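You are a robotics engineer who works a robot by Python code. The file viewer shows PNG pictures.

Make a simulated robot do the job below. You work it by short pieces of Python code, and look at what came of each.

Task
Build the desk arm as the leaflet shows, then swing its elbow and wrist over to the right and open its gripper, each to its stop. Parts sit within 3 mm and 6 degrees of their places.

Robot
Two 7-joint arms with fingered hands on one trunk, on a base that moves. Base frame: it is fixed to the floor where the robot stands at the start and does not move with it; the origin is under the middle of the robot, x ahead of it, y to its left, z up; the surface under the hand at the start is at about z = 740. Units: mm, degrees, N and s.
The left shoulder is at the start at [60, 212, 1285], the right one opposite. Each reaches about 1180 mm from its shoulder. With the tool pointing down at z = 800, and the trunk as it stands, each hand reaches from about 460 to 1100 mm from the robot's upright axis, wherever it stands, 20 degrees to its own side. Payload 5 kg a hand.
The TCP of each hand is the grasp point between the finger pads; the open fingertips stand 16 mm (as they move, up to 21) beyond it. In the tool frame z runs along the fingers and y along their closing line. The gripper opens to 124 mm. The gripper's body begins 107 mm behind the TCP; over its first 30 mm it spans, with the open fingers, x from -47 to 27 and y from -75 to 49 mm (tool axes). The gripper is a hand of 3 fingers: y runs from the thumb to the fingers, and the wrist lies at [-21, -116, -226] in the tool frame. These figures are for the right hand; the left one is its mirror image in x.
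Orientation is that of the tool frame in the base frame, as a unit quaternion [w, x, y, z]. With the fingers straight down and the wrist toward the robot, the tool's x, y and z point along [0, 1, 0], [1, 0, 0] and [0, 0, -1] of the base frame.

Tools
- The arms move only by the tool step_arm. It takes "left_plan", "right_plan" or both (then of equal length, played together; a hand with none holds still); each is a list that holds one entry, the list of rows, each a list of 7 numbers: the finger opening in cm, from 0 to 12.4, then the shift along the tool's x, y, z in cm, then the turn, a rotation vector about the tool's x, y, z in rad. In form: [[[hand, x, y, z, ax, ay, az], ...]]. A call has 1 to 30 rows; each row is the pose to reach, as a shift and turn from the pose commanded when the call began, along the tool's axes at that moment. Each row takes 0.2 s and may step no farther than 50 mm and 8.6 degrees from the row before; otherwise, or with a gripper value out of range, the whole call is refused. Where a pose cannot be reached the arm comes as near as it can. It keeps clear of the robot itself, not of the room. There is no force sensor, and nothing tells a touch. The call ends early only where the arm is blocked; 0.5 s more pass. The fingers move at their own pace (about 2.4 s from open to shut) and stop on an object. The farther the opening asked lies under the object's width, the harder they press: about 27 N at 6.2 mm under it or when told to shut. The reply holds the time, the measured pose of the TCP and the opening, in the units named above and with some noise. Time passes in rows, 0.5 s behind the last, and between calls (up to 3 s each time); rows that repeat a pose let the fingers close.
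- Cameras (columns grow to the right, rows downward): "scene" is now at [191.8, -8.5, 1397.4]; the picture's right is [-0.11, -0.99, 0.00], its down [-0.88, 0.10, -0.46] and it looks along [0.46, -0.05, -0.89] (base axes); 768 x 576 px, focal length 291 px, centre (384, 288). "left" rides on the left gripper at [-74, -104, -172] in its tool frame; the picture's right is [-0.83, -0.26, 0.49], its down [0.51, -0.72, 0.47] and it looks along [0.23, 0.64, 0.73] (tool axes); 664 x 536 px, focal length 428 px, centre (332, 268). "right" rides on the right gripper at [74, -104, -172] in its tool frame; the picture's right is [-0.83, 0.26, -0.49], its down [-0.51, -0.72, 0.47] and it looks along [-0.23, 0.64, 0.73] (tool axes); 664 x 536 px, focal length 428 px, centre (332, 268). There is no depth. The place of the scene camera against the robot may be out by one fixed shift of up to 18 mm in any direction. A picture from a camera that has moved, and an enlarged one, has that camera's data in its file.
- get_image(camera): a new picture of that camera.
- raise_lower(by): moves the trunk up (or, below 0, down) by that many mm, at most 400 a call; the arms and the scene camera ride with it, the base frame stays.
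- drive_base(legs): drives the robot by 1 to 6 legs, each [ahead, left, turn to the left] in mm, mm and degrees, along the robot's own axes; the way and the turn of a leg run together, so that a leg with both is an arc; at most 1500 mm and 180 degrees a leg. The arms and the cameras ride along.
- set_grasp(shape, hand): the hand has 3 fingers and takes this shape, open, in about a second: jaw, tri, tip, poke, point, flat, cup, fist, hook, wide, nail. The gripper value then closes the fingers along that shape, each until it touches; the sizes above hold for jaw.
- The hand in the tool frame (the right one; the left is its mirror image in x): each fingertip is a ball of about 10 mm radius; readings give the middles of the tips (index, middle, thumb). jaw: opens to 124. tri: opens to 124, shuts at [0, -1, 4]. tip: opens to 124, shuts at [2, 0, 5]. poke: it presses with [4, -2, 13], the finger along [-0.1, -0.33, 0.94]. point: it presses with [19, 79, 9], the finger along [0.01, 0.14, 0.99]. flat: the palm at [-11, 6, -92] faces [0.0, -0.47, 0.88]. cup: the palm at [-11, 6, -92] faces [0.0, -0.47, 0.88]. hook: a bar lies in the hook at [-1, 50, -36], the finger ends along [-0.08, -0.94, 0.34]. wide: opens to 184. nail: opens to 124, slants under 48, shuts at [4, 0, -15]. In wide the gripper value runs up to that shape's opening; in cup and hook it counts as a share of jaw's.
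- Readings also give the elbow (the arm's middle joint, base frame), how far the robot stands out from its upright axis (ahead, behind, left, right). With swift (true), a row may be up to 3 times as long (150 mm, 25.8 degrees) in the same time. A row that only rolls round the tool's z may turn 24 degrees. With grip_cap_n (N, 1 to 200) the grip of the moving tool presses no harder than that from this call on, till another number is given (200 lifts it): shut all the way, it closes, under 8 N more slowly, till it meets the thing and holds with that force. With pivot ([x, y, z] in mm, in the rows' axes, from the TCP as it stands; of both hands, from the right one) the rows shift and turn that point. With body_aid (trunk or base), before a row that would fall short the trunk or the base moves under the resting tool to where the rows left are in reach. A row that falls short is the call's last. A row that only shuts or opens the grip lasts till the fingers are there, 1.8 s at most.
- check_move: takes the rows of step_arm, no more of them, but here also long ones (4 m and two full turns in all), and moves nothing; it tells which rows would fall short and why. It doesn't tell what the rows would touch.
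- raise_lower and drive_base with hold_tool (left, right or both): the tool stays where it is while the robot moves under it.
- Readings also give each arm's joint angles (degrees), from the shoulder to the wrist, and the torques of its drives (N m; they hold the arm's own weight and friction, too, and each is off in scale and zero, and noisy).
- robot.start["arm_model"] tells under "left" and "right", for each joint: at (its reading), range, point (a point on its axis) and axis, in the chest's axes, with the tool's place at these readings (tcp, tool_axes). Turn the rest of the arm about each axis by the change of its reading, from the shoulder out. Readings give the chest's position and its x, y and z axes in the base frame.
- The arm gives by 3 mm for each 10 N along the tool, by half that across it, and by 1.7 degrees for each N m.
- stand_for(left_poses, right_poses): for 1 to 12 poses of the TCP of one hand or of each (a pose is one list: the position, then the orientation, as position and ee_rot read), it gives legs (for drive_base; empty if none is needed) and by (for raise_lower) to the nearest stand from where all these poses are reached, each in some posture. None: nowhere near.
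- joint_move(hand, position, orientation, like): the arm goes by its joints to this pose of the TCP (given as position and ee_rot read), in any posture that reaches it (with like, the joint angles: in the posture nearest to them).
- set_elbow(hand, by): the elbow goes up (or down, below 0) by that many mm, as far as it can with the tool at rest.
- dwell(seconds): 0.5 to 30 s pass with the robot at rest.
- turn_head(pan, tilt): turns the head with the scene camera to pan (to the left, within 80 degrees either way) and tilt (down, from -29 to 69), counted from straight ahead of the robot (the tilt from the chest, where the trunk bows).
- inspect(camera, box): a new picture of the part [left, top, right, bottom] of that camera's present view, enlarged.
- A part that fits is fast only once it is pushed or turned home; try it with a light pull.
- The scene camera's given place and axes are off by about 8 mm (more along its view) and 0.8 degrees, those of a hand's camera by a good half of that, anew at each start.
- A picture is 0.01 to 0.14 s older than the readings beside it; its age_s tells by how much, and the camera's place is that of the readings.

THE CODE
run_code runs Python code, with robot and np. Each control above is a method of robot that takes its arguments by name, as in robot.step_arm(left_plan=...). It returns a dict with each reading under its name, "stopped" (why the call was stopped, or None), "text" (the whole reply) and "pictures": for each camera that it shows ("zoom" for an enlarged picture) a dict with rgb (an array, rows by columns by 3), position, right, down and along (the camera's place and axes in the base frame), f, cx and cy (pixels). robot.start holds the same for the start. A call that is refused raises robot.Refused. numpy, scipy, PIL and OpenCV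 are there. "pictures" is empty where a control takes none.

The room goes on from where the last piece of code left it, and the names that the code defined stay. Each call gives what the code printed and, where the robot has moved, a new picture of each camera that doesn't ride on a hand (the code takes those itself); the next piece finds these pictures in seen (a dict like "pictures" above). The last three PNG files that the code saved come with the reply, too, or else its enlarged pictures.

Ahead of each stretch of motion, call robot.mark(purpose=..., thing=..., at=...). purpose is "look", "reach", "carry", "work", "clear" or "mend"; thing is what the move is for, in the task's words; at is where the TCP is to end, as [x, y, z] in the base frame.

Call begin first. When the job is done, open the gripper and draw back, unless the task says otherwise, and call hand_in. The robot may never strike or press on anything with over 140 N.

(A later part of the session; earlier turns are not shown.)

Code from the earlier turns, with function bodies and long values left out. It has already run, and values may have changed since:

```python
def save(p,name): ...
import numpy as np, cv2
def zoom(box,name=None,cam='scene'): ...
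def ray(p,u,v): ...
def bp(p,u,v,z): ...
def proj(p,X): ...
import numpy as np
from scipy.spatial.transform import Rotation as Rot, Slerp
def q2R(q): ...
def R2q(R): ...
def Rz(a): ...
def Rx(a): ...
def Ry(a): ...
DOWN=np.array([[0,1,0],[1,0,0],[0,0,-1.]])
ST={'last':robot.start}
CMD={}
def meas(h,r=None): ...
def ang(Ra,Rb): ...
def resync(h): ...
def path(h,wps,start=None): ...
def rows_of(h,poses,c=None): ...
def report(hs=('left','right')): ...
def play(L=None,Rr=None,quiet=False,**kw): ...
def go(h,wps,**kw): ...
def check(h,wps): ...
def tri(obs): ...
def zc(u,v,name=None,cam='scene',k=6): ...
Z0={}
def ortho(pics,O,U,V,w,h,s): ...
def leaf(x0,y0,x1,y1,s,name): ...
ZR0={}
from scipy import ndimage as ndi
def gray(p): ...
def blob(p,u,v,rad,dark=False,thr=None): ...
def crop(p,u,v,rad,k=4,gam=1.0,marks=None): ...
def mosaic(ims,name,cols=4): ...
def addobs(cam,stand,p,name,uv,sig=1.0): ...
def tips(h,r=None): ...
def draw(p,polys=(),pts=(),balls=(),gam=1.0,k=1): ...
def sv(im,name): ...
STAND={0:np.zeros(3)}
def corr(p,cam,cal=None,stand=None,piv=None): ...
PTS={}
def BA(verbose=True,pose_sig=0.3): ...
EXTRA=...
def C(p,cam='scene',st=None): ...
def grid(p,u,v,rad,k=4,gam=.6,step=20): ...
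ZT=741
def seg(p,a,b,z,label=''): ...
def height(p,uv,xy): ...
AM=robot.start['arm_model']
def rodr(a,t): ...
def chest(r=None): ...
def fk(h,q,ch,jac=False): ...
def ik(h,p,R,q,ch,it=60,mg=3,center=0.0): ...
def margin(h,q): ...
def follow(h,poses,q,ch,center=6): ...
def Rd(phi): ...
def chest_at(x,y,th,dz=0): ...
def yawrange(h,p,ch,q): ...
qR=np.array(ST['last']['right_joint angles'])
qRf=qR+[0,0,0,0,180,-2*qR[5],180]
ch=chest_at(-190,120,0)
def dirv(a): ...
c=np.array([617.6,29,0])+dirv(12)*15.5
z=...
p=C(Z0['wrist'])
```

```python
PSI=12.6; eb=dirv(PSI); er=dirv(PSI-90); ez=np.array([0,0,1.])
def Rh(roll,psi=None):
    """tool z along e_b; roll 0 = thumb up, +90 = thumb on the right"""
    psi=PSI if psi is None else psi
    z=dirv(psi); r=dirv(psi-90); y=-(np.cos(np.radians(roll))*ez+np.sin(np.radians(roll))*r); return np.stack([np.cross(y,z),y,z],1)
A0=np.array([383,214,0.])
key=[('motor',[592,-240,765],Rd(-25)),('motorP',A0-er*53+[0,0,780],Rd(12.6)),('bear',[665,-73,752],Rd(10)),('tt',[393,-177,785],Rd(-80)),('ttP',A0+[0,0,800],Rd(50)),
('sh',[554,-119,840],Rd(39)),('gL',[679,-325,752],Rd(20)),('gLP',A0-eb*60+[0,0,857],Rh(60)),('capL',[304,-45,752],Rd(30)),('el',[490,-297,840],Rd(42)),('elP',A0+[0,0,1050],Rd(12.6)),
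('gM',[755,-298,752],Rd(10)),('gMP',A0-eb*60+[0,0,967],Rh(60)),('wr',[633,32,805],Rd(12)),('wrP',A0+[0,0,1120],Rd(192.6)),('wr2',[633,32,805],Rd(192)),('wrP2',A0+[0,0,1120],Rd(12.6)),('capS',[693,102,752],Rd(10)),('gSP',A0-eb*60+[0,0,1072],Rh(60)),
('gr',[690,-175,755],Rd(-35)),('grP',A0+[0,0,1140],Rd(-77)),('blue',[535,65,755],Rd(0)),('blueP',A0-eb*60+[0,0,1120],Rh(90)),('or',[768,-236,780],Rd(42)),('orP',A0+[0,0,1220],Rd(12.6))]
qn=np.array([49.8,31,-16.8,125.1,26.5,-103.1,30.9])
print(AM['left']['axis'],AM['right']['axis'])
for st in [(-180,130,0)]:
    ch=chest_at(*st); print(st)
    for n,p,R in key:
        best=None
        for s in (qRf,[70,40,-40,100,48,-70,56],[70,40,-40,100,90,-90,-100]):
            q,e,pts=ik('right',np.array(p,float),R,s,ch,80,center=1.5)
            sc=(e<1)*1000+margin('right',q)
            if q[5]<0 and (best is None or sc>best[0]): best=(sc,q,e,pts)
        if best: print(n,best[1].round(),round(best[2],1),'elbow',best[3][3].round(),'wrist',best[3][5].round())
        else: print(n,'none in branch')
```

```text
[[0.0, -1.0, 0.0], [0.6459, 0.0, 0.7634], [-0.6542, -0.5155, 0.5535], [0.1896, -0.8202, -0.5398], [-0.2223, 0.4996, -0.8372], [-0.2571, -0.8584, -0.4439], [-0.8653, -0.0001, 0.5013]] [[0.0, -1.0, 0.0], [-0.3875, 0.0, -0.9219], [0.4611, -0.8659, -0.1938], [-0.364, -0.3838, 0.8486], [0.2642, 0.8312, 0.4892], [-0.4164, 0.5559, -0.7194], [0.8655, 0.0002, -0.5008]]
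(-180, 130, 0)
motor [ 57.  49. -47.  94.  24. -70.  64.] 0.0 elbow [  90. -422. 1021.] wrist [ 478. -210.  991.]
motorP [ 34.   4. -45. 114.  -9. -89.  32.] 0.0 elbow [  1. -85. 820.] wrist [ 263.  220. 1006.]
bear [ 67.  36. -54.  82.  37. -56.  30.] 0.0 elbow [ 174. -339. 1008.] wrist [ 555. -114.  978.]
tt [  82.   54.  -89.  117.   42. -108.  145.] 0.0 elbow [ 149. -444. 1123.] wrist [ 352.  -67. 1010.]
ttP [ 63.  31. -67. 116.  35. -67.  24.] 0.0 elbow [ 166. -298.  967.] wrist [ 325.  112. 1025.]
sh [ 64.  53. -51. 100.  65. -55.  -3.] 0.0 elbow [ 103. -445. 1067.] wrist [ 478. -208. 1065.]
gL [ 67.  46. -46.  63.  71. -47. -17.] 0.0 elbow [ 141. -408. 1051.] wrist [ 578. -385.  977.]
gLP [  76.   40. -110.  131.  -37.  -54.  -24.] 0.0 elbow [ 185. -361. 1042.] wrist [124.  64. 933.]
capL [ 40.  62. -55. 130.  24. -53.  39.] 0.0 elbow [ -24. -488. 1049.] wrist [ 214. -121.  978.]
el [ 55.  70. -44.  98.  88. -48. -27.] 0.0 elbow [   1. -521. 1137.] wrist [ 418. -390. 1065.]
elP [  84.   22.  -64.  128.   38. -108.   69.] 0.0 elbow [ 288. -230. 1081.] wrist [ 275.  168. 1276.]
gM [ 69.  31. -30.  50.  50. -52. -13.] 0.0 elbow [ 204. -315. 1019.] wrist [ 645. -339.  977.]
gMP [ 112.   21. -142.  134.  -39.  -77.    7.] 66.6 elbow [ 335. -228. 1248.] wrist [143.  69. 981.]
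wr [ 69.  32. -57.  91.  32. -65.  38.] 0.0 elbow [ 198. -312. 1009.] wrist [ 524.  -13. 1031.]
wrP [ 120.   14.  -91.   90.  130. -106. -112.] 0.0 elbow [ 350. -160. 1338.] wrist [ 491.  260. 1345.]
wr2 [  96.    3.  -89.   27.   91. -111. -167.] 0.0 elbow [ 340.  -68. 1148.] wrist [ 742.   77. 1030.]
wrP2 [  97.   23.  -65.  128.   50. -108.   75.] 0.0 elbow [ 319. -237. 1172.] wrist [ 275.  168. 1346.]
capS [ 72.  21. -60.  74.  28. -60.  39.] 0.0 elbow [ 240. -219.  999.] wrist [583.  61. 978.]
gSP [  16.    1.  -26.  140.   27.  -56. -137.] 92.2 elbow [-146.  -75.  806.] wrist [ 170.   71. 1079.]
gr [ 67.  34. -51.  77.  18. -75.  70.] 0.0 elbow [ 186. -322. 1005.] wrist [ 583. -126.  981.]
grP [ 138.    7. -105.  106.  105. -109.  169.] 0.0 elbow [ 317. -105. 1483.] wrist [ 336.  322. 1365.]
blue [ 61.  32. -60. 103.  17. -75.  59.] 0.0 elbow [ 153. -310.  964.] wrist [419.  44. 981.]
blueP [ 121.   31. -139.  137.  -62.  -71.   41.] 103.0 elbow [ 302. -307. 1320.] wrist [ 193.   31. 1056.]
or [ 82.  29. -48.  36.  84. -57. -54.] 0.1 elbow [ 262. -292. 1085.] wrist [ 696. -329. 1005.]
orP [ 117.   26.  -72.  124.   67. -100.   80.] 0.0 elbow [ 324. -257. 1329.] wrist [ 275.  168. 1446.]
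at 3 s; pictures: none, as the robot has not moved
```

```python
from scipy.optimize import brentq
def three(a1,a2,a3,R):
    # R = rot(a1,t1) rot(a2,t2) rot(a3,t3): both solutions
    v=R@a3; sols=[]
    A=a1@(a3-(a2@a3)*a2); B=a1@np.cross(a2,a3); Cc=a1@v-(a1@a2)*(a2@a3); n=np.hypot(A,B)
    if abs(Cc)>n: return []
    for s in (1,-1):
        t2=np.arctan2(B,A)+s*np.arccos(Cc/n); w=rodr(a2,t2)@a3
        wp=w-(a1@w)*a1; vp=v-(a1@v)*a1; t1=np.arctan2(a1@np.cross(wp,vp),wp@vp)
        M=(rodr(a1,t1)@rodr(a2,t2)).T@R; t3=np.arctan2(a3@np.array([M[2,1]-M[1,2],M[0,2]-M[2,0],M[1,0]-M[0,1]])/2,(np.trace(M)-1)/2)
        sols.append(np.degrees([t1,t2,t3]))
    return sols
def wrapq(q,rng):
    mid=rng.mean(1); return (q-mid+180)%360-180+mid
def allik(h,p,R,ch,swivs=np.arange(-20,125,10)):
    """swivel 0 = elbow down, 90 = elbow out"""
    m=AM[h]; A,P=m['A'],m['P']; pc=ch[1].T@(np.array(p,float)-ch[0]); Rc=ch[1].T@R@m['T'].T
    S=P[1]; W=pc+Rc@(P[5]-np.array(m['tcp'])); d=np.linalg.norm(W-S)
    f=lambda q4:np.linalg.norm(P[3]+rodr(A[3],np.radians(q4-m['q0'][3]))@(P[5]-P[3])-S)-d
    if f(14)*f(144)>0: return []
    q4=brentq(f,14,144,xtol=.01); Q4=rodr(A[3],np.radians(q4-m['q0'][3])); W0=P[3]+Q4@(P[5]-P[3])
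    def fr(w,e):
        x=w/np.linalg.norm(w); y=e-(e@x)*x; y/=np.linalg.norm(y); return np.stack([x,y,np.cross(x,y)],1)
    F0=fr(W0-S,P[3]-S); Fd=fr(W-S,ch[1].T@[0,0,-1.]); out=[]; sg=1 if h=='right' else -1
    for sw in swivs:
        Q=rodr(Fd[:,0],-np.radians(sw)*sg)@Fd@F0.T
        for a in three(A[0],A[1],A[2],Q):
            qa=wrapq(a+m['q0'][:3],m['rng'][:3])
            if (qa<m['rng'][:3,0]).any() or (qa>m['rng'][:3,1]).any(): continue
            for b in three(A[4],A[5],A[6],(Q@Q4).T@Rc):
                q=wrapq(np.r_[qa,q4,b+m['q0'][4:]],m['rng']); out.append((sw,q,margin(h,q),ch[0]+ch[1]@(S+Q@(P[3]-S))))
    return out
def best(h,p,R,ch,br=-1,swivs=np.arange(10,115,10)):
    s=[o for o in allik(h,p,R,ch,swivs) if br==0 or o[1][5]*br>0]
    return max(s,key=lambda o:min(o[2],30)-abs(o[0]-45)*.03) if s else None
print([ (o[0],o[1].round(),o[3].round()) for o in allik('right',*meas('right'),chest(),[30,60,75])])
for st in [(-180,130,0),(-240,60,0),(-260,20,12.6),(-290,-60,20),(-260,20,12.6,80)]:
    ch=chest_at(*st); print(st); s=''
    for n,p,R in key:
        if abs(R[2,2])<.1:
            s+=f'\n  {n}: '+' '.join((lambda b:f'r{ro}:{b[2]:.0f}(sw{b[0]},q6 {b[1][5]:.0f})' if b else f'r{ro}:x')(best('right',p,Rh(ro),ch,0)) for ro in (-90,-45,0,45,90,135))+'\n'
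        else:
            b=best('right',p,R,ch); s+=f' {n}:{b[2]:.0f}({b[0]})' if b else f' {n}:x'
    print(s)
```

```text
[(30, array([  48.,   29.,   -8.,  134., -151.,  113., -152.]), array([ 271., -442.,  921.])), (30, array([  48.,   29.,   -8.,  134.,   29., -113.,   28.]), array([ 271., -442.,  921.])), (60, array([  60.,   55.,  -30.,  134., -135.,   96., -129.]), array([ 259., -590., 1070.])), (60, array([ 60.,  55., -30., 134.,  45., -96.,  51.]), array([ 259., -590., 1070.])), (75, array([  77.,   65.,  -52.,  134., -130.,   85., -119.]), array([ 259., -631., 1168.])), (75, array([ 77.,  65., -52., 134.,  50., -85.,  61.]), array([ 259., -631., 1168.]))]
(-180, 130, 0)
 motor:38(40) motorP:30(70) bear:48(40) tt:14(100) ttP:28(40) sh:39(40) gL:55(40)
  gLP: r-90:22(sw10,q6 93) r-45:23(sw10,q6 92) r0:14(sw40,q6 -88) r45:12(sw40,q6 -50) r90:19(sw40,q6 -13) r135:31(sw40,q6 39)
 capL:14(40) el:34(40) elP:16(80) gM:48(40)
  gMP: r-90:21(sw10,q6 94) r-45:15(sw10,q6 100) r0:5(sw40,q6 -102) r45:2(sw40,q6 -64) r90:7(sw40,q6 -23) r135:17(sw40,q6 31)
 wr:43(40) wrP:17(110) wr2:5(90) wrP2:16(80) capS:37(40)
  gSP: r-90:15(sw10,q6 95) r-45:6(sw10,q6 109) r0:x r45:x r90:x r135:6(sw40,q6 28)
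 gr:37(40) grP:0(110) blue:37(40)
  blueP: r-90:12(sw10,q6 96) r-45:3(sw10,q6 -112) r0:x r45:x r90:x r135:1(sw40,q6 29)
 or:34(40) orP:20(90)
(-240, 60, 0)
 motor:39(40) motorP:32(60) bear:42(40) tt:14(100) ttP:39(40) sh:42(40) gL:52(40)
  gLP: r-90:25(sw10,q6 90) r-45:25(sw10,q6 90) r0:25(sw40,q6 -87) r45:21(sw40,q6 -52) r90:27(sw40,q6 -17) r135:39(sw40,q6 39)
 capL:21(40) el:37(40) elP:29(90) gM:33(40)
  gMP: r-90:24(sw10,q6 91) r-45:17(sw10,q6 98) r0:17(sw30,q6 -97) r45:12(sw40,q6 -65) r90:16(sw40,q6 -27) r135:26(sw40,q6 32)
 wr:38(40) wrP:11(110) wr2:x wrP2:29(100) capS:31(50)
  gSP: r-90:19(sw10,q6 93) r-45:10(sw10,q6 105) r0:12(sw90,q6 -101) r45:6(sw40,q6 -79) r90:8(sw40,q6 -40) r135:15(sw40,q6 31)
 gr:40(40) grP:-1(110) blue:38(40)
  blueP: r-90:16(sw10,q6 93) r-45:6(sw10,q6 109) r0:10(sw90,q6 103) r45:5(sw40,q6 -85) r90:5(sw40,q6 -47) r135:11(sw40,q6 32)
 or:x orP:31(100)
(-260, 20, 12.6)
 motor:36(40) motorP:32(70) bear:50(40) tt:13(100) ttP:39(40) sh:41(40) gL:56(40)
  gLP: r-90:21(sw10,q6 94) r-45:22(sw10,q6 93) r0:25(sw30,q6 -87) r45:21(sw40,q6 -55) r90:26(sw40,q6 -22) r135:38(sw40,q6 42)
 capL:18(40) el:36(40) elP:28(100) gM:45(40)
  gMP: r-90:20(sw10,q6 95) r-45:14(sw10,q6 101) r0:17(sw20,q6 -96) r45:11(sw40,q6 -68) r90:15(sw40,q6 -31) r135:25(sw40,q6 37)
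 wr:44(40) wrP:13(110) wr2:x wrP2:28(100) capS:37(40)
  gSP: r-90:19(sw10,q6 -96) r-45:7(sw10,q6 108) r0:12(sw100,q6 100) r45:6(sw40,q6 -82) r90:7(sw40,q6 -44) r135:14(sw40,q6 36)
 gr:37(40) grP:-1(110) blue:36(40)
  blueP: r-90:18(sw10,q6 96) r-45:4(sw10,q6 111) r0:11(sw100,q6 101) r45:4(sw40,q6 -88) r90:4(sw40,q6 -50) r135:10(sw40,q6 37)
 or:26(40) orP:29(100)
(-290, -60, 20)
 motor:34(40) motorP:30(60) bear:50(40) tt:10(100) ttP:42(40) sh:42(40) gL:57(40)
  gLP: r-90:19(sw10,q6 96) r-45:20(sw10,q6 95) r0:30(sw20,q6 -85) r45:27(sw40,q6 -59) r90:31(sw40,q6 -28) r135:43(sw40,q6 46)
 capL:20(40) el:38(40) elP:34(100) gM:46(40)
  gMP: r-90:18(sw10,q6 97) r-45:13(sw10,q6 102) r0:23(sw110,q6 -92) r45:18(sw40,q6 -71) r90:20(sw40,q6 -36) r135:30(sw40,q6 41)
 wr:44(40) wrP:11(110) wr2:x wrP2:31(100) capS:37(40)
  gSP: r-90:17(sw10,q6 97) r-45:7(sw10,q6 108) r0:20(sw110,q6 93) r45:12(sw40,q6 -83) r90:12(sw40,q6 -47) r135:20(sw40,q6 40)
 gr:36(40) grP:-2(110) blue:36(40)
  blueP: r-90:15(sw10,q6 98) r-45:5(sw10,q6 110) r0:19(sw110,q6 94) r45:11(sw40,q6 -89) r90:10(sw40,q6 -53) r135:16(sw40,q6 42)
 or:28(40) orP:29(110)
(-260, 20, 12.6, 80)
 motor:45(40) motorP:35(40) bear:47(40) tt:14(100) ttP:44(40) sh:48(40) gL:51(40)
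  gLP: r-90:22(sw10,q6 93) r-45:27(sw10,q6 88) r0:33(sw40,q6 -82) r45:29(sw40,q6 -47) r90:36(sw40,q6 -20) r135:49(sw40,q6 48)
 capL:26(40) el:43(40) elP:29(90) gM:30(40)
  gMP: r-90:21(sw10,q6 94) r-45:20(sw10,q6 95) r0:23(sw30,q6 -90) r45:18(sw40,q6 -59) r90:23(sw40,q6 -24) r135:34(sw40,q6 40)
 wr:45(40) wrP:18(110) wr2:x wrP2:28(100) capS:35(40)
  gSP: r-90:20(sw10,q6 95) r-45:13(sw10,q6 102) r0:15(sw20,q6 -99) r45:10(sw40,q6 -72) r90:13(sw40,q6 -34) r135:22(sw40,q6 36)
 gr:46(40) grP:3(110) blue:44(40)
  blueP: r-90:20(sw10,q6 -95) r-45:9(sw10,q6 106) r0:13(sw10,q6 -101) r45:7(sw40,q6 -78) r90:9(sw40,q6 -40) r135:17(sw40,q6 35)
 or:x orP:29(100)
at 3 s; pictures: none, as the robot has not moved
```

```python
c,a=blob(Z0['cap'],226,480,24); print(c,a); addobs('scene',0,Z0['cap'],'capL',c)
robot.mark(purpose='reach',thing='motor',at=[369,-85,1040])
def after_base(r):
    ST['last']=r
    for h in ('left','right'): resync(h)
r=robot.drive_base(legs=[[-268,44,13]]); after_base(r); print(r['text'])
```

```text
[225.77 480.66] 815
clock: 5.6
left_position: [42.3, 597.9, 1088.9]
left_ee_rot: [0.0, 0.621, 0.784, 0.0]
left_gripper_width: 123.4
left_shape: jaw
left_fingertips: [[-8.8, 70.3, 3.6], [16.4, 72.5, 5.2], [-0.1, -71.9, 1.9]]
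left_joint angles: [11.3, 50.9, 44.8, 136.0, 65.2, -100.4, 14.7]
left_joint torques: [10.29, 27.48, 12.22, 2.64, -0.08, 0.98, 0.08]
left_elbow: [-390.5, 600.9, 1001.5]
right_position: [360.2, -86.1, 1039.8]
right_ee_rot: [0.0, 0.62, 0.784, 0.0]
right_gripper_width: 123.9
right_shape: jaw
right_fingertips: [[9.5, 70.9, 4.5], [-15.8, 72.4, 4.6], [0.8, -72.0, 1.6]]
right_joint angles: [67.1, 60.0, -39.9, 133.8, -132.3, 90.9, -123.8]
right_joint torques: [24.98, 15.07, 15.78, 3.25, -0.84, -0.79, 0.09]
right_elbow: [115.7, -526.2, 1118.0]
trunk travel left (down, up): [-475.0, 88.0]
robot x, y, heading: [-278.4, 8.0, 13.3]
stands out: [696.0, 260.0, 687.0, 706.0]
chest position: [-239.5, 19.1, 1293.0]
chest axes: [[0.8962, 0.2123, -0.3896], [-0.2305, 0.9731, 0.0001], [0.3792, 0.0897, 0.921]]
head pan, tilt: [-6.4, 62.7]
at 6 s; pictures: scene
```

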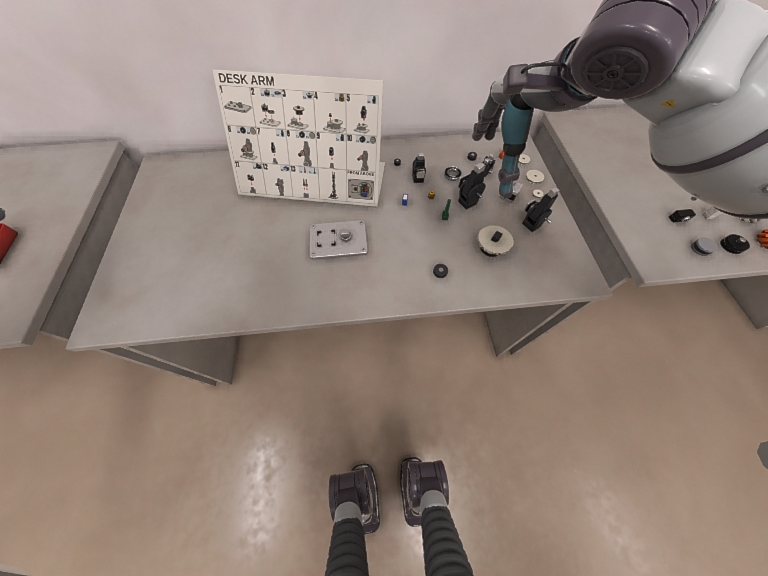

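```python
ST['stand']=1; STAND[1]=np.zeros(3)
def raw(cam): return robot.get_image(camera=cam)['pictures'][cam]
def look(cam,X,k=6,name=None):
    """zoomed raw picture centred on world point X"""
    p0=raw(cam); uv=proj(C(p0,cam),np.array(X,float)); return zc(uv[0],uv[1],name,cam,k)
FR=dict(capM=4.,capS=3.,capL=5.5,gM=4.3,gL=4.3,gS=4.3,pinion=2.7,sBL=1.9,sBR=1.9,sFL=1.9,sFR=1.9)
def findfeat(p,cam,n,sr=4):
    q=C(p,cam); X=PTS[n]; uv=proj(q,X); s=q['f']/((X-q['position'])@q['along']); r=FR[n]*s; H,W=p['rgb'].shape[:2]
    if not (2*r<uv[0]<W-2*r and 2*r<uv[1]<H-2*r): return None
    g=gray(p); sg=r/1.6; d=ndi.gaussian_filter(g,sg)-ndi.gaussian_filter(g,sg*2); d=d if n.startswith('cap') else -d
    yy,xx=np.mgrid[:H,:W]; d[np.hypot(xx-uv[0],yy-uv[1])>sr*s]=-1e9; v,u=np.unravel_index(d.argmax(),d.shape)
    c,a=blob(p,u,v,r*1.9+2); return c,a/(np.pi*r*r),c-uv,r
def survey(cam,names,k=6,sr=4,add=True,name='a.png'):
    p0=C(raw(cam),cam); ims=[]; res=[]
    H,W=p0['rgb'].shape[:2]
    for n in names:
        uv=proj(p0,PTS[n])
        if not(5<uv[0]<W-5 and 5<uv[1]<H-5): continue
        p=zc(uv[0],uv[1],None,cam,k); f=findfeat(p,cam,n,sr)
        if f is None: continue
        c,a,e,r=f; print(len(res),cam,n,c,round(a,2),e); res.append((cam,ST['stand'],p,n,c,max(.7,r/15)))
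        im=np.ascontiguousarray(crop(p,c[0],c[1],r*3,200/(6*r),.8,[c])); cv2.putText(im,f'{len(res)-1} {n}',(3,14),0,.5,(255,255,0),1); ims.append(im)
    if ims: mosaic(ims,name,6)
    return res
def accept(res,skip=()):
    for i,o in enumerate(res):
        if i not in skip: addobs(*o)
BA(False)
PTS['capL']=bp(C(Z0['cap']),225.77,480.66,756); PTS['pinion']=bp(C(Z0['wrist']),436.5,333.8,761)
res=survey('scene',list(FR),sr=9)
R1=raw('right'); save(R1,'b.png')
res2=survey('right',list(FR),k=4,sr=9,name='c.png')
```

```text
scene [-5.14  3.36  8.59  0.03 -0.07  0.27] +- [3.43 2.9  2.05 0.27 0.26 0.21]
left [ 0.86 -0.74  0.19  0.01  0.03 -0.  ] +- [2.49 2.   3.91 0.33 0.38 0.35]
right [ 0.32 -1.4  -0.05  0.02 -0.02 -0.  ] +- [1.81 1.99 3.5  0.3  0.3  0.27]
stands {0: array([ 0.65, -0.08, -0.03])} rms 0.2537074091596635
0 scene capM [384.84 294.45] 0.86 [0.56 6.28]
1 scene capS [382.67 299.96] 0.84 [-1.34 11.93]
2 scene capL [385.86 292.14] 0.9 [2.1  3.99]
3 scene gM [384.21 293.32] 0.67 [0.4  5.45]
4 scene gL [384.57 292.82] 0.68 [0.58 5.17]
5 scene gS [384.9  292.99] 0.71 [0.93 5.  ]
6 scene pinion [386.17 292.11] 0.78 [2.08 4.09]
7 scene sBL [388.09 291.45] 0.7 [4.12 3.51]
8 scene sBR [387.32 291.59] 0.65 [3.46 3.73]
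9 scene sFL [388.8  290.97] 0.73 [4.59 2.84]
10 scene sFR [387.88 290.62] 0.72 [3.66 2.7 ]
0 right capM [350.56 261.29] 3.34 [18.41 -6.6 ]
1 right capS [326.81 277.64] 0.94 [-5.15  9.4 ]
2 right capL [329.87 314.13] 1.23 [-2.43  8.09]
3 right gM [325.96 301.18] 2.28 [-6.07 33.07]
4 right gL [318.57 264.71] 3.12 [-13.21  -3.17]
5 right gS [331.8  270.55] 2.72 [-0.18  2.75]
6 right pinion [328.98 272.87] 0.96 [-3.24  4.81]
7 right sBR [171.17 277.12] 0.81 [-7.32  9.28]
at 6 s; pictures: a.png, b.png, c.png
```

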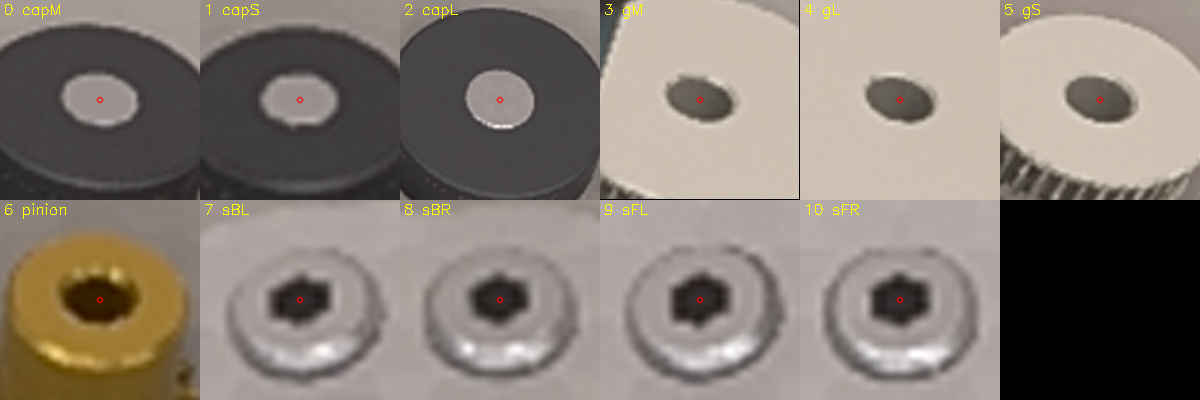

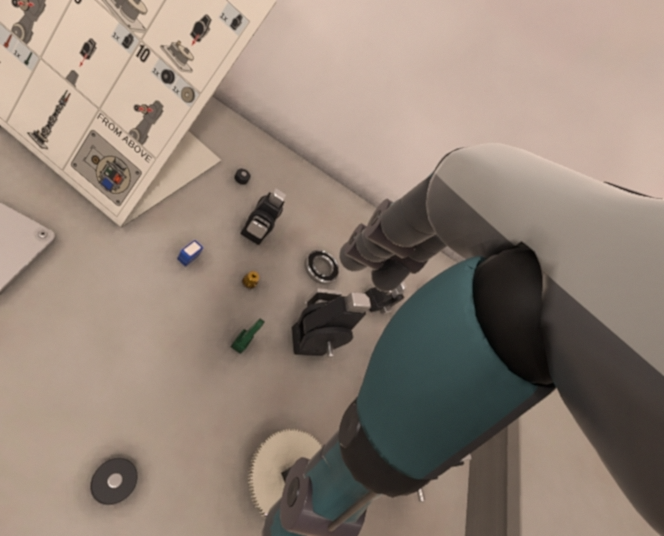

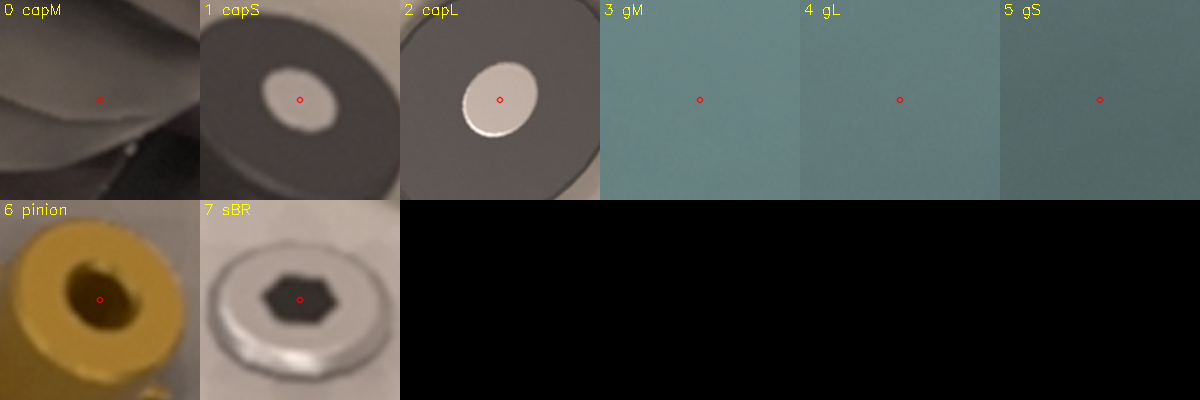

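```python
accept(res); accept(res2,skip=(0,3,4,5))
EXTRA[1]=lambda P:(P['sBL'][2]-752)/15
BA()
print(np.linalg.norm(PTS['sBL']-PTS['sBR']),np.linalg.norm(PTS['sBL']-PTS['sFL']))
d=PTS['sBL']-PTS['sBR']+PTS['sFL']-PTS['sFR']; print('yaw',np.degrees(np.arctan2(d[1],d[0]))-90)
Z1={}
Z1['plate']=look('scene',[375,235,755],6,'a.png'); Z1['mid']=look('scene',[560,-60,770],6,'b.png'); Z1['tt']=look('scene',[420,-230,780],6,'c.png')
Z1['far']=look('scene',[700,-240,760]); Z1['left']=look('scene',[600,40,760])
ZR1={'sh':look('right',[554,-119,800],4),'wr':look('right',[600,40,770],4),'gr':look('right',[490,-50,770],5),'tt':look('right',[393,-160,790],4),'bear':look('right',[660,-70,750],5)}
```

```text
scene [-5.21  5.83 10.75  0.43 -0.02  0.17] +- [2.86 2.01 1.44 0.12 0.16 0.13]
left [-0.64 -1.76  3.36  0.33 -0.21 -0.16] +- [2.3  1.78 3.73 0.31 0.32 0.35]
right [ 0.52 -2.04  0.84  0.17  0.16  0.04] +- [1.54 1.67 1.77 0.19 0.17 0.14]
stands {0: array([-1.26,  0.14, -0.01]), 1: array([ 0.,  0., -0.])} rms 0.30107205705298834
capL [305.23 -46.13 755.81] +- [1.39 1.09 3.65]
capM [ 749.55 -135.29  757.05] +- [3.18 0.97 3.64]
capS [691.86 102.15 758.02] +- [3.29 1.01 3.82]
frameTR [635.22 151.34 980.8 ] +- [3.46 1.35 3.36]
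gL [ 679.64 -325.52  752.35] +- [2.92 1.78 3.78]
gM [ 755.41 -297.74  752.33] +- [3.37 1.7  3.84]
gS [ 606.21 -325.29  752.32] +- [2.54 1.75 3.75]
leafTR [ 651.29  141.43 1007.16] +- [4.1  1.28 3.47]
pinion [561.56 -11.42 763.6 ] +- [2.57 0.73 3.81]
sBL [404.89 306.57 755.2 ] +- [1.91 1.98 3.44]
sBR [433.79 178.32 755.2 ] +- [1.86 1.38 3.45]
sFL [315.43 286.41 755.2 ] +- [1.63 2.01 3.45]
sFR [344.34 158.17 755.2 ] +- [1.56 1.43 3.45]
131.47221183742255 91.70037730392798
yaw 12.701625612597269
at 6 s; pictures: a.png, b.png, c.png
```

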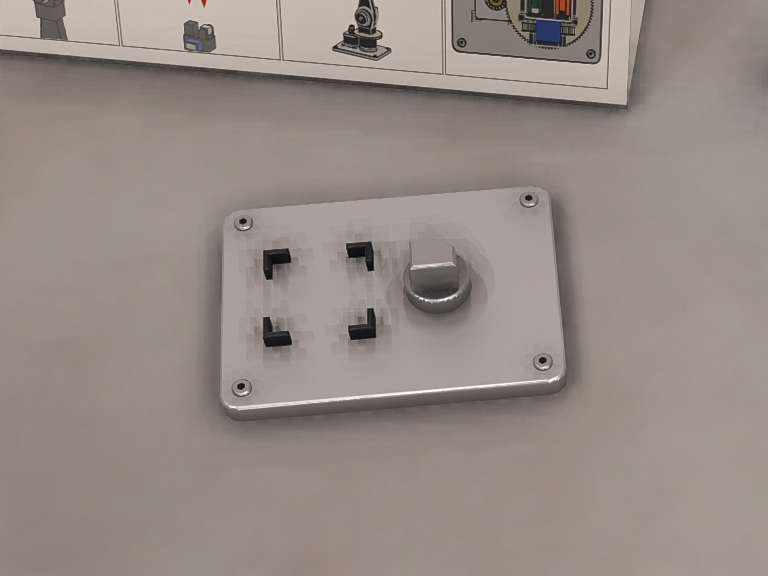

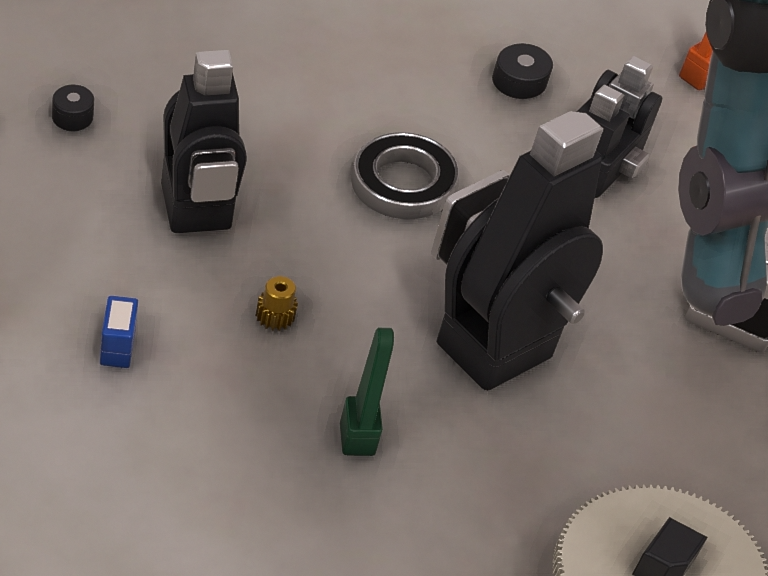

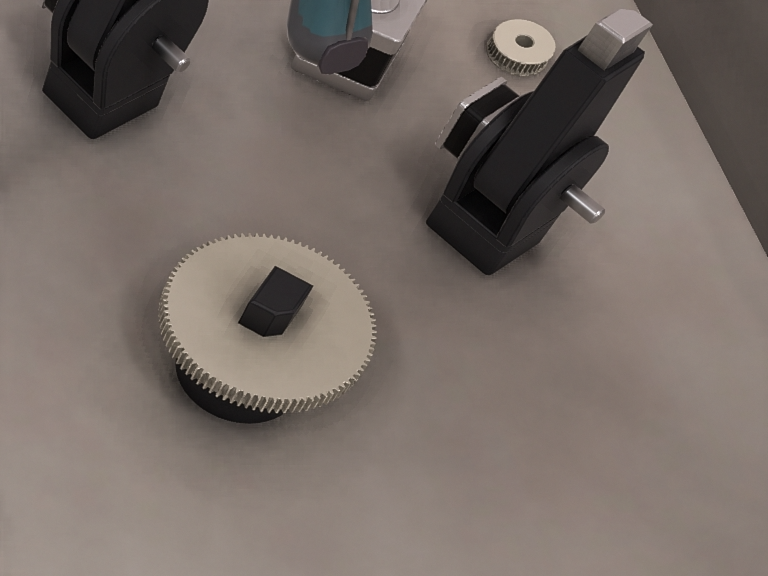

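```python
p=C(Z0['shoulder'],'scene',0)
print('motor',bp(p,503,252,783), tri([(p,511.5,231.5),(C(ZR0['b'],'right',0),257,402)]))
Pm=np.array([592,-238,950.])
b=best('right',Pm,Rd(-25),chest()); print(b)
robot.mark(purpose='reach',thing='motor',at=[592,-238,950])
try:
    r=robot.joint_move(hand='right',position=[float(x) for x in Pm],orientation=R2q(Rd(-25)),like=[float(x) for x in b[1]])
    ST['last']=r; CMD['right'].update(p=Pm.copy(),R=Rd(-25)); print(r['text']); report()
except robot.Refused as e: print('refused',e)
```

```text
motor [ 593.14 -240.1   783.  ] (array([ 592.42, -239.67,  798.59]), [0.2, 0.2])
(np.int64(80), array([ 84.65,  59.79, -65.21,  97.61,  40.69, -81.17,  75.22]), np.float64(33.82762723826022), array([ 156.16, -512.82, 1170.98]))
clock: 11.1
left_position: [41.8, 597.8, 1089.0]
left_ee_rot: [0.0, 0.621, 0.784, 0.0]
left_gripper_width: 123.4
left_shape: jaw
left_fingertips: [[-8.8, 70.3, 3.6], [16.4, 72.5, 5.2], [-0.1, -71.9, 1.9]]
left_joint angles: [11.2, 50.8, 44.7, 135.9, 65.1, -100.4, 14.6]
left_joint torques: [11.37, 27.5, 11.52, 3.12, 0.02, 0.9, 0.1]
left_elbow: [-392.3, 596.0, 1006.8]
right_position: [592.0, -237.7, 950.6]
right_ee_rot: [-0.001, 0.845, 0.535, -0.001]
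right_gripper_width: 124.0
right_shape: jaw
right_fingertips: [[9.5, 70.9, 4.5], [-15.8, 72.4, 4.6], [0.8, -72.0, 1.6]]
right_joint angles: [81.7, 59.0, -61.2, 97.5, 39.7, -82.3, 74.0]
right_joint torques: [35.43, 12.48, 18.51, 3.42, -1.0, 0.51, -0.07]
right_elbow: [153.2, -512.6, 1158.9]
trunk travel left (down, up): [-475.0, 88.0]
robot x, y, heading: [-278.5, 8.0, 13.3]
stands out: [867.0, 260.0, 686.0, 697.0]
chest position: [-239.0, 18.5, 1294.3]
chest axes: [[0.8968, 0.2125, -0.388], [-0.2305, 0.9731, 0.0], [0.3776, 0.0894, 0.9217]]
head pan, tilt: [-6.4, 62.7]
left pos [  41.8  597.8 1089. ] err [-0.5 -0.1  0.1] aerr [0. 0. 0.] w 123.4 q [11.2, 50.8, 44.7, 135.9, 65.1, -100.4, 14.6]
right pos [ 592.  -237.7  950.6] err [0.  0.3 0.6] aerr [ 0.04  0.16 -0.32] w 124.0 q [81.7, 59.0, -61.2, 97.5, 39.7, -82.3, 74.0]
at 11 s; pictures: scene
```

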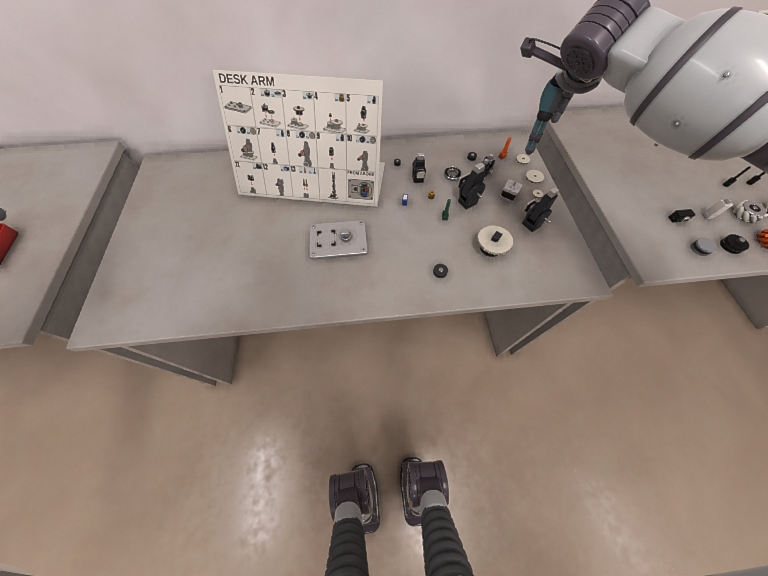

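```python
R2=raw('right'); save(R2,'b.png')
res2=survey('right',list(FR),k=4,sr=5,name='a.png')
Z1['motor']=look('scene',[640,-240,770],6,'c.png'); Z1['far']=look('scene',[720,-240,770],6)
```

```text
0 right capM [334.63 274.93] 1.23 [2.49 6.96]
1 right gM [333.41 275.95] 0.77 [1.43 7.93]
2 right gL [332.52 275.35] 0.81 [0.7  7.51]
3 right gS [332.12 275.53] 0.89 [0.11 7.56]
at 11 s; pictures: b.png, a.png, c.png
```

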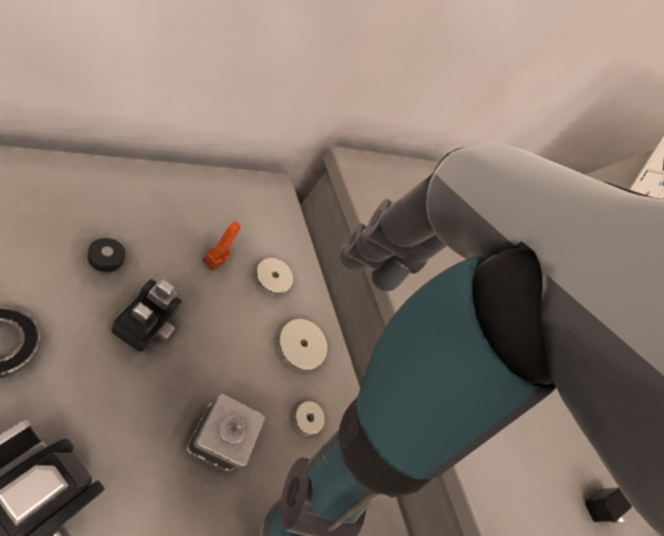

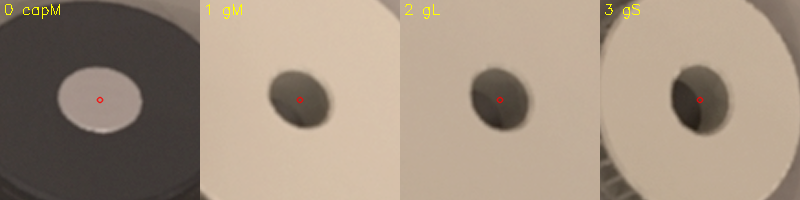

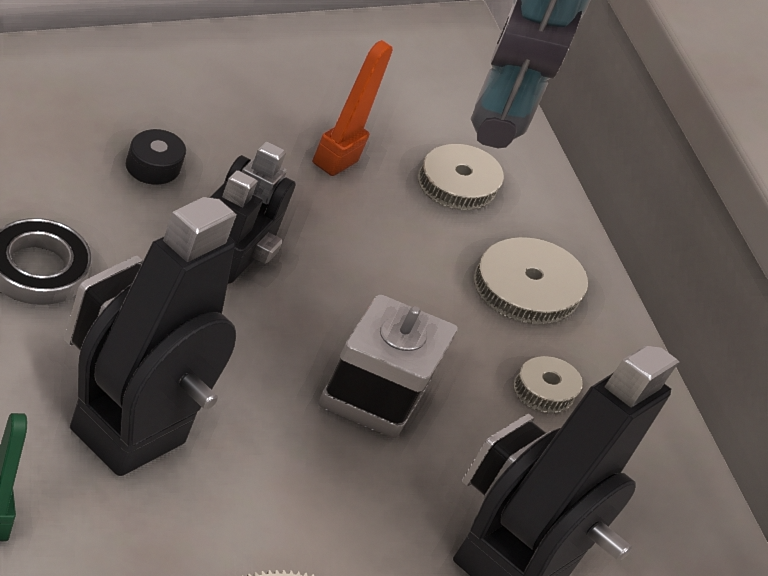

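```python
accept(res2); BA()
ZR2={'motor':look('right',[592,-240,780],5,'a.png'),'grip':look('right',[690,-175,770],5,'b.png'),'or':look('right',[768,-236,775],6,'c.png'),'sh':look('right',[554,-119,860],4)}
```

```text
scene [-6.3   4.74 10.83  0.4   0.02  0.26] +- [1.96 1.5  1.02 0.11 0.11 0.11]
left [-0.6  -2.23  3.05  0.32 -0.21 -0.15] +- [2.24 1.52 3.64 0.31 0.32 0.35]
right [ 0.4  -3.56 -0.35  0.05  0.16  0.06] +- [1.14 1.08 1.37 0.13 0.14 0.14]
stands {0: array([-2.54,  0.01, -0.01]), 1: array([ 0., -0., -0.])} rms 0.31868180253225326
capL [304.46 -45.29 757.92] +- [1.03 0.88 2.4 ]
capM [ 747.66 -135.03  758.7 ] +- [1.82 0.65 2.3 ]
capS [690.05 101.96 760.13] +- [2.54 0.9  2.71]
frameTR [633.39 150.87 982.69] +- [2.81 1.22 2.71]
gL [ 677.38 -324.5   754.21] +- [1.28 0.88 2.22]
gM [ 752.72 -296.88  754.32] +- [1.62 0.94 2.32]
gS [ 604.27 -324.21  754.07] +- [1.07 0.8  2.17]
leafTR [ 649.26  141.   1008.99] +- [3.43 1.16 2.88]
pinion [560.24 -11.06 765.51] +- [1.93 0.69 2.61]
sBL [404.29 306.18 757.51] +- [1.78 1.6  2.09]
sBR [432.89 178.3  757.51] +- [1.61 1.23 2.09]
sFL [315.1  286.23 757.51] +- [1.59 1.67 2.09]
sFR [343.7  158.36 757.51] +- [1.42 1.29 2.09]
at 11 s; pictures: a.png, b.png, c.png
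```

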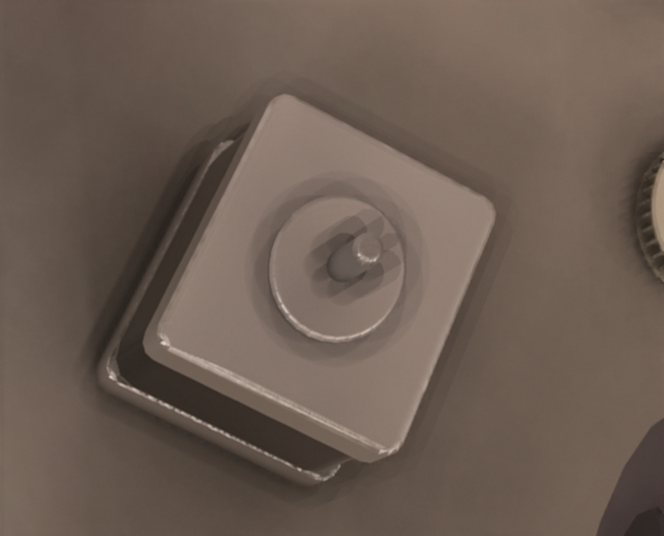

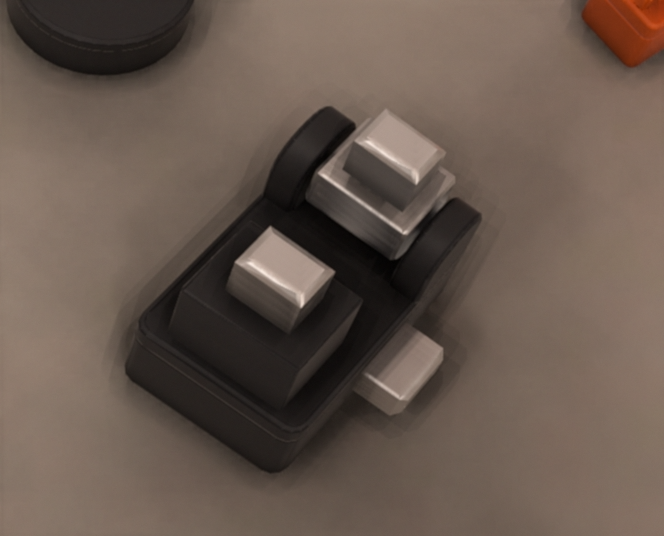

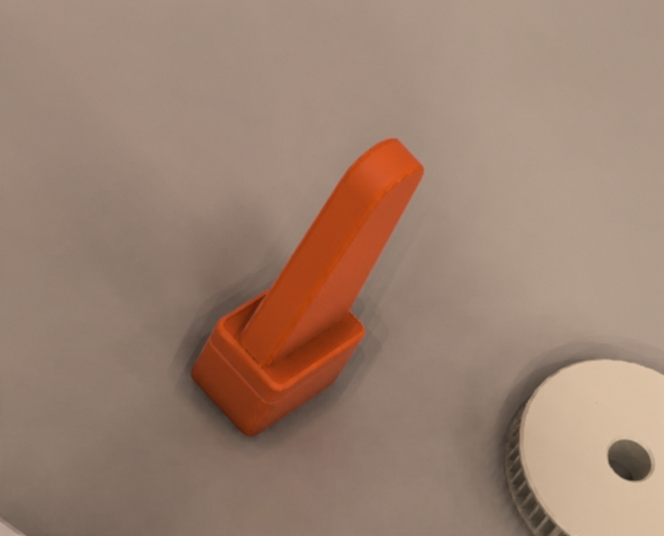

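```python
def circ(c,r,n=(0,0,1),N=48):
    n=np.array(n,float); n/=np.linalg.norm(n); a=np.cross(n,[0.3,0.5,0.1]); a/=np.linalg.norm(a); b=np.cross(n,a); t=np.linspace(0,2*np.pi,N+1)
    return np.array(c,float)+r*(np.cos(t)[:,None]*a+np.sin(t)[:,None]*b)
def PF(c,psi):
    """part frame: columns right, back, up"""
    return np.array(c,float),np.stack([dirv(psi-90),dirv(psi),ez],1)
def W(F,X): return F[0]+np.array(X,float)@F[1].T
def rect(F,w,d,z,off=(0,0)): return W(F,[[off[0]+a*w/2,off[1]+b*d/2,z] for a,b in [(-1,-1),(1,-1),(1,1),(-1,1),(-1,-1)]])
def box(F,w,d,z0,z1,off=(0,0)):
    a,b=rect(F,w,d,z0,off),rect(F,w,d,z1,off); return [a,b]+[np.array([a[i],b[i]]) for i in range(4)]
a=C(ZR2['motor'],'right'); b=C(Z1['motor']); c0=C(Z0['shoulder'],'scene',0)
print(tri([(a,366,246),(b,415,310),(c0,511.5,231.5)])); X,e=tri([(a,337,268),(b,403,330),(c0,503.5,251)]); print(X,e)
for u,v in [((281,90),(499,207)),((499,207),(395,461)),((153,340),(395,461)),((153,340),(281,90))]: seg(a,u,v,X[2]-2)
F=PF([X[0],X[1],X[2]-2],-25.5)
m=box(F,42,42,-40,0)+[circ(X,11)]
sv(draw(a,m),'a.png'); sv(draw(b,m,k=2)[450:950,550:1050],'b.png')
mosaic([grid(Z1['plate'],320,295,75,6,step=10),grid(Z1['plate'],437,275,75,6,step=10)],'c.png')
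```

```text
(array([ 591.38, -239.08,  799.66]), [0.4, 0.3, 0.4])
[ 590.25 -238.08  788.27] [0.3, 0.4, 0.7]
: A[ 618.04 -229.74] B[ 599.52 -265.8 ] len 40.5 dir -117.2
: A[ 599.52 -265.8 ] B[ 562.98 -247.5 ] len 40.9 dir 153.4
: A[ 581.67 -211.03] B[ 562.98 -247.5 ] len 41.0 dir -117.1
: A[ 581.67 -211.03] B[ 618.04 -229.74] len 40.9 dir -27.2
at 11 s; pictures: a.png, b.png, c.png
```

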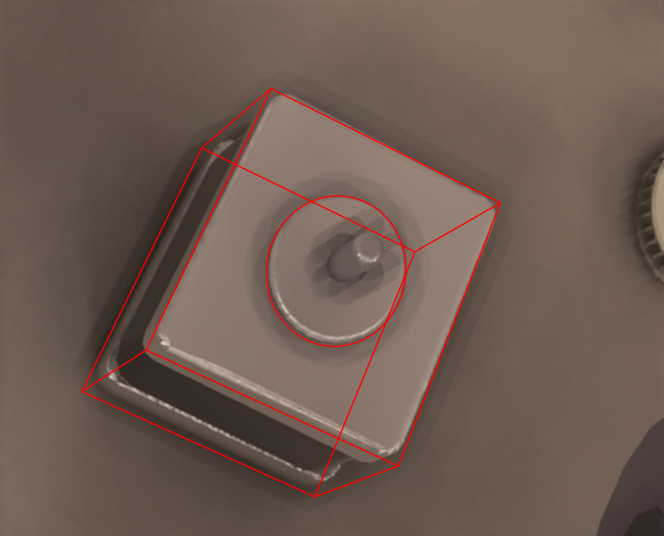

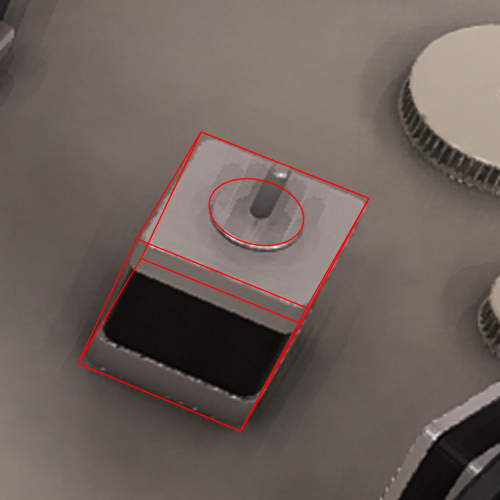

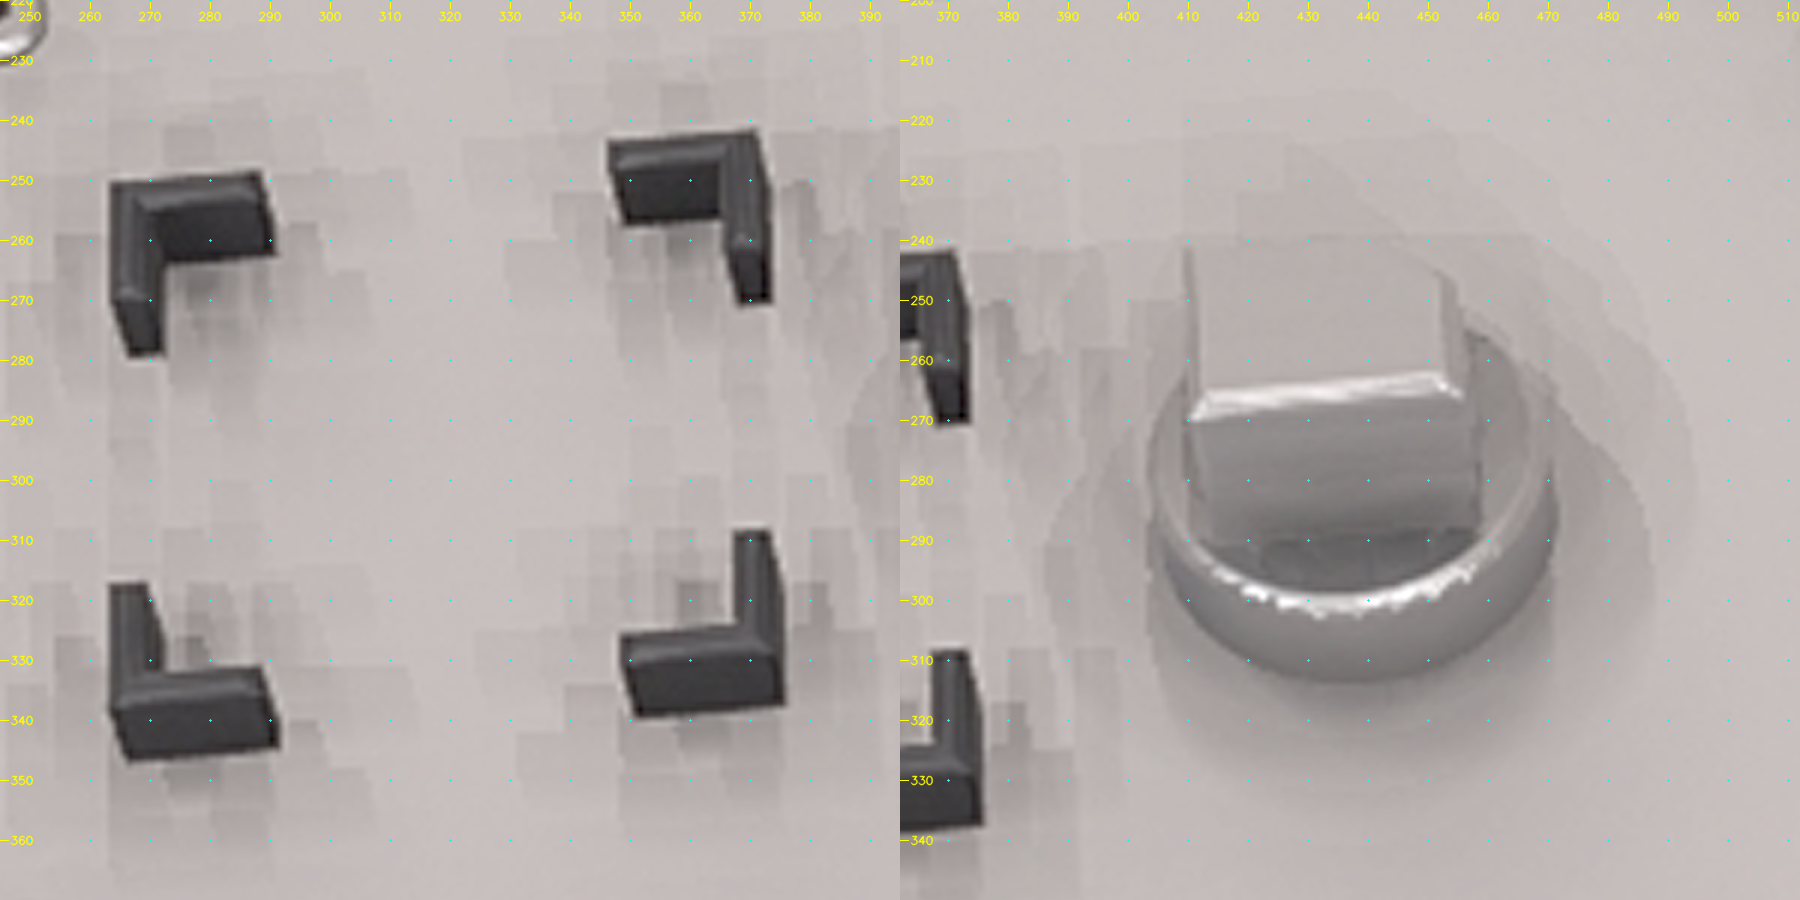

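```python
Rg=Rd(-27); Pg=np.array([590.3,-238.2,775])+2*Rg[:,0]
robot.mark(purpose='reach',thing='motor',at=[float(x) for x in Pg])
go('right',[dict(p=Pg+[0,0,50],R=Rg,g=68,v=32),dict(p=Pg,v=17)])
R3=raw('right'); sv(draw(C(R3,'right'),box(PF([590.3,-238.2,786],-27),42,42,-40,0),balls=[(X,10) for X in tips('right')]),'b.png')
res2=survey('right',list(FR),k=3,sr=3,name='a.png')
p=look('scene',Pg); sv(draw(C(p),balls=[(X,10) for X in tips('right')]),'c.png'); print(ST['last']['right_fingertips'])
```

```text
right pos [ 590.4 -235.9  773.8] err [-0.81  0.52 -1.2 ] aerr [-0.04 -0.16 -0.07] w 67.1 q [71.7, 53.7, -65.3, 88.2, 29.7, -70.7, 81.6]
0 right capM [329.75 264.86] 0.98 [-2.25 -3.26]
1 right gM [329.47 265.54] 0.55 [-2.57 -2.54]
2 right gL [346.07 254.74] 1.92 [ 14.04 -13.31]
3 right gS [337.75 274.85] 2.54 [5.83 6.85]
[[7.6, 43.1, 4.5], [-14.4, 43.1, 4.9], [0.3, -44.5, 4.3]]
at 13 s; pictures: scene, b.png, a.png, c.png
```

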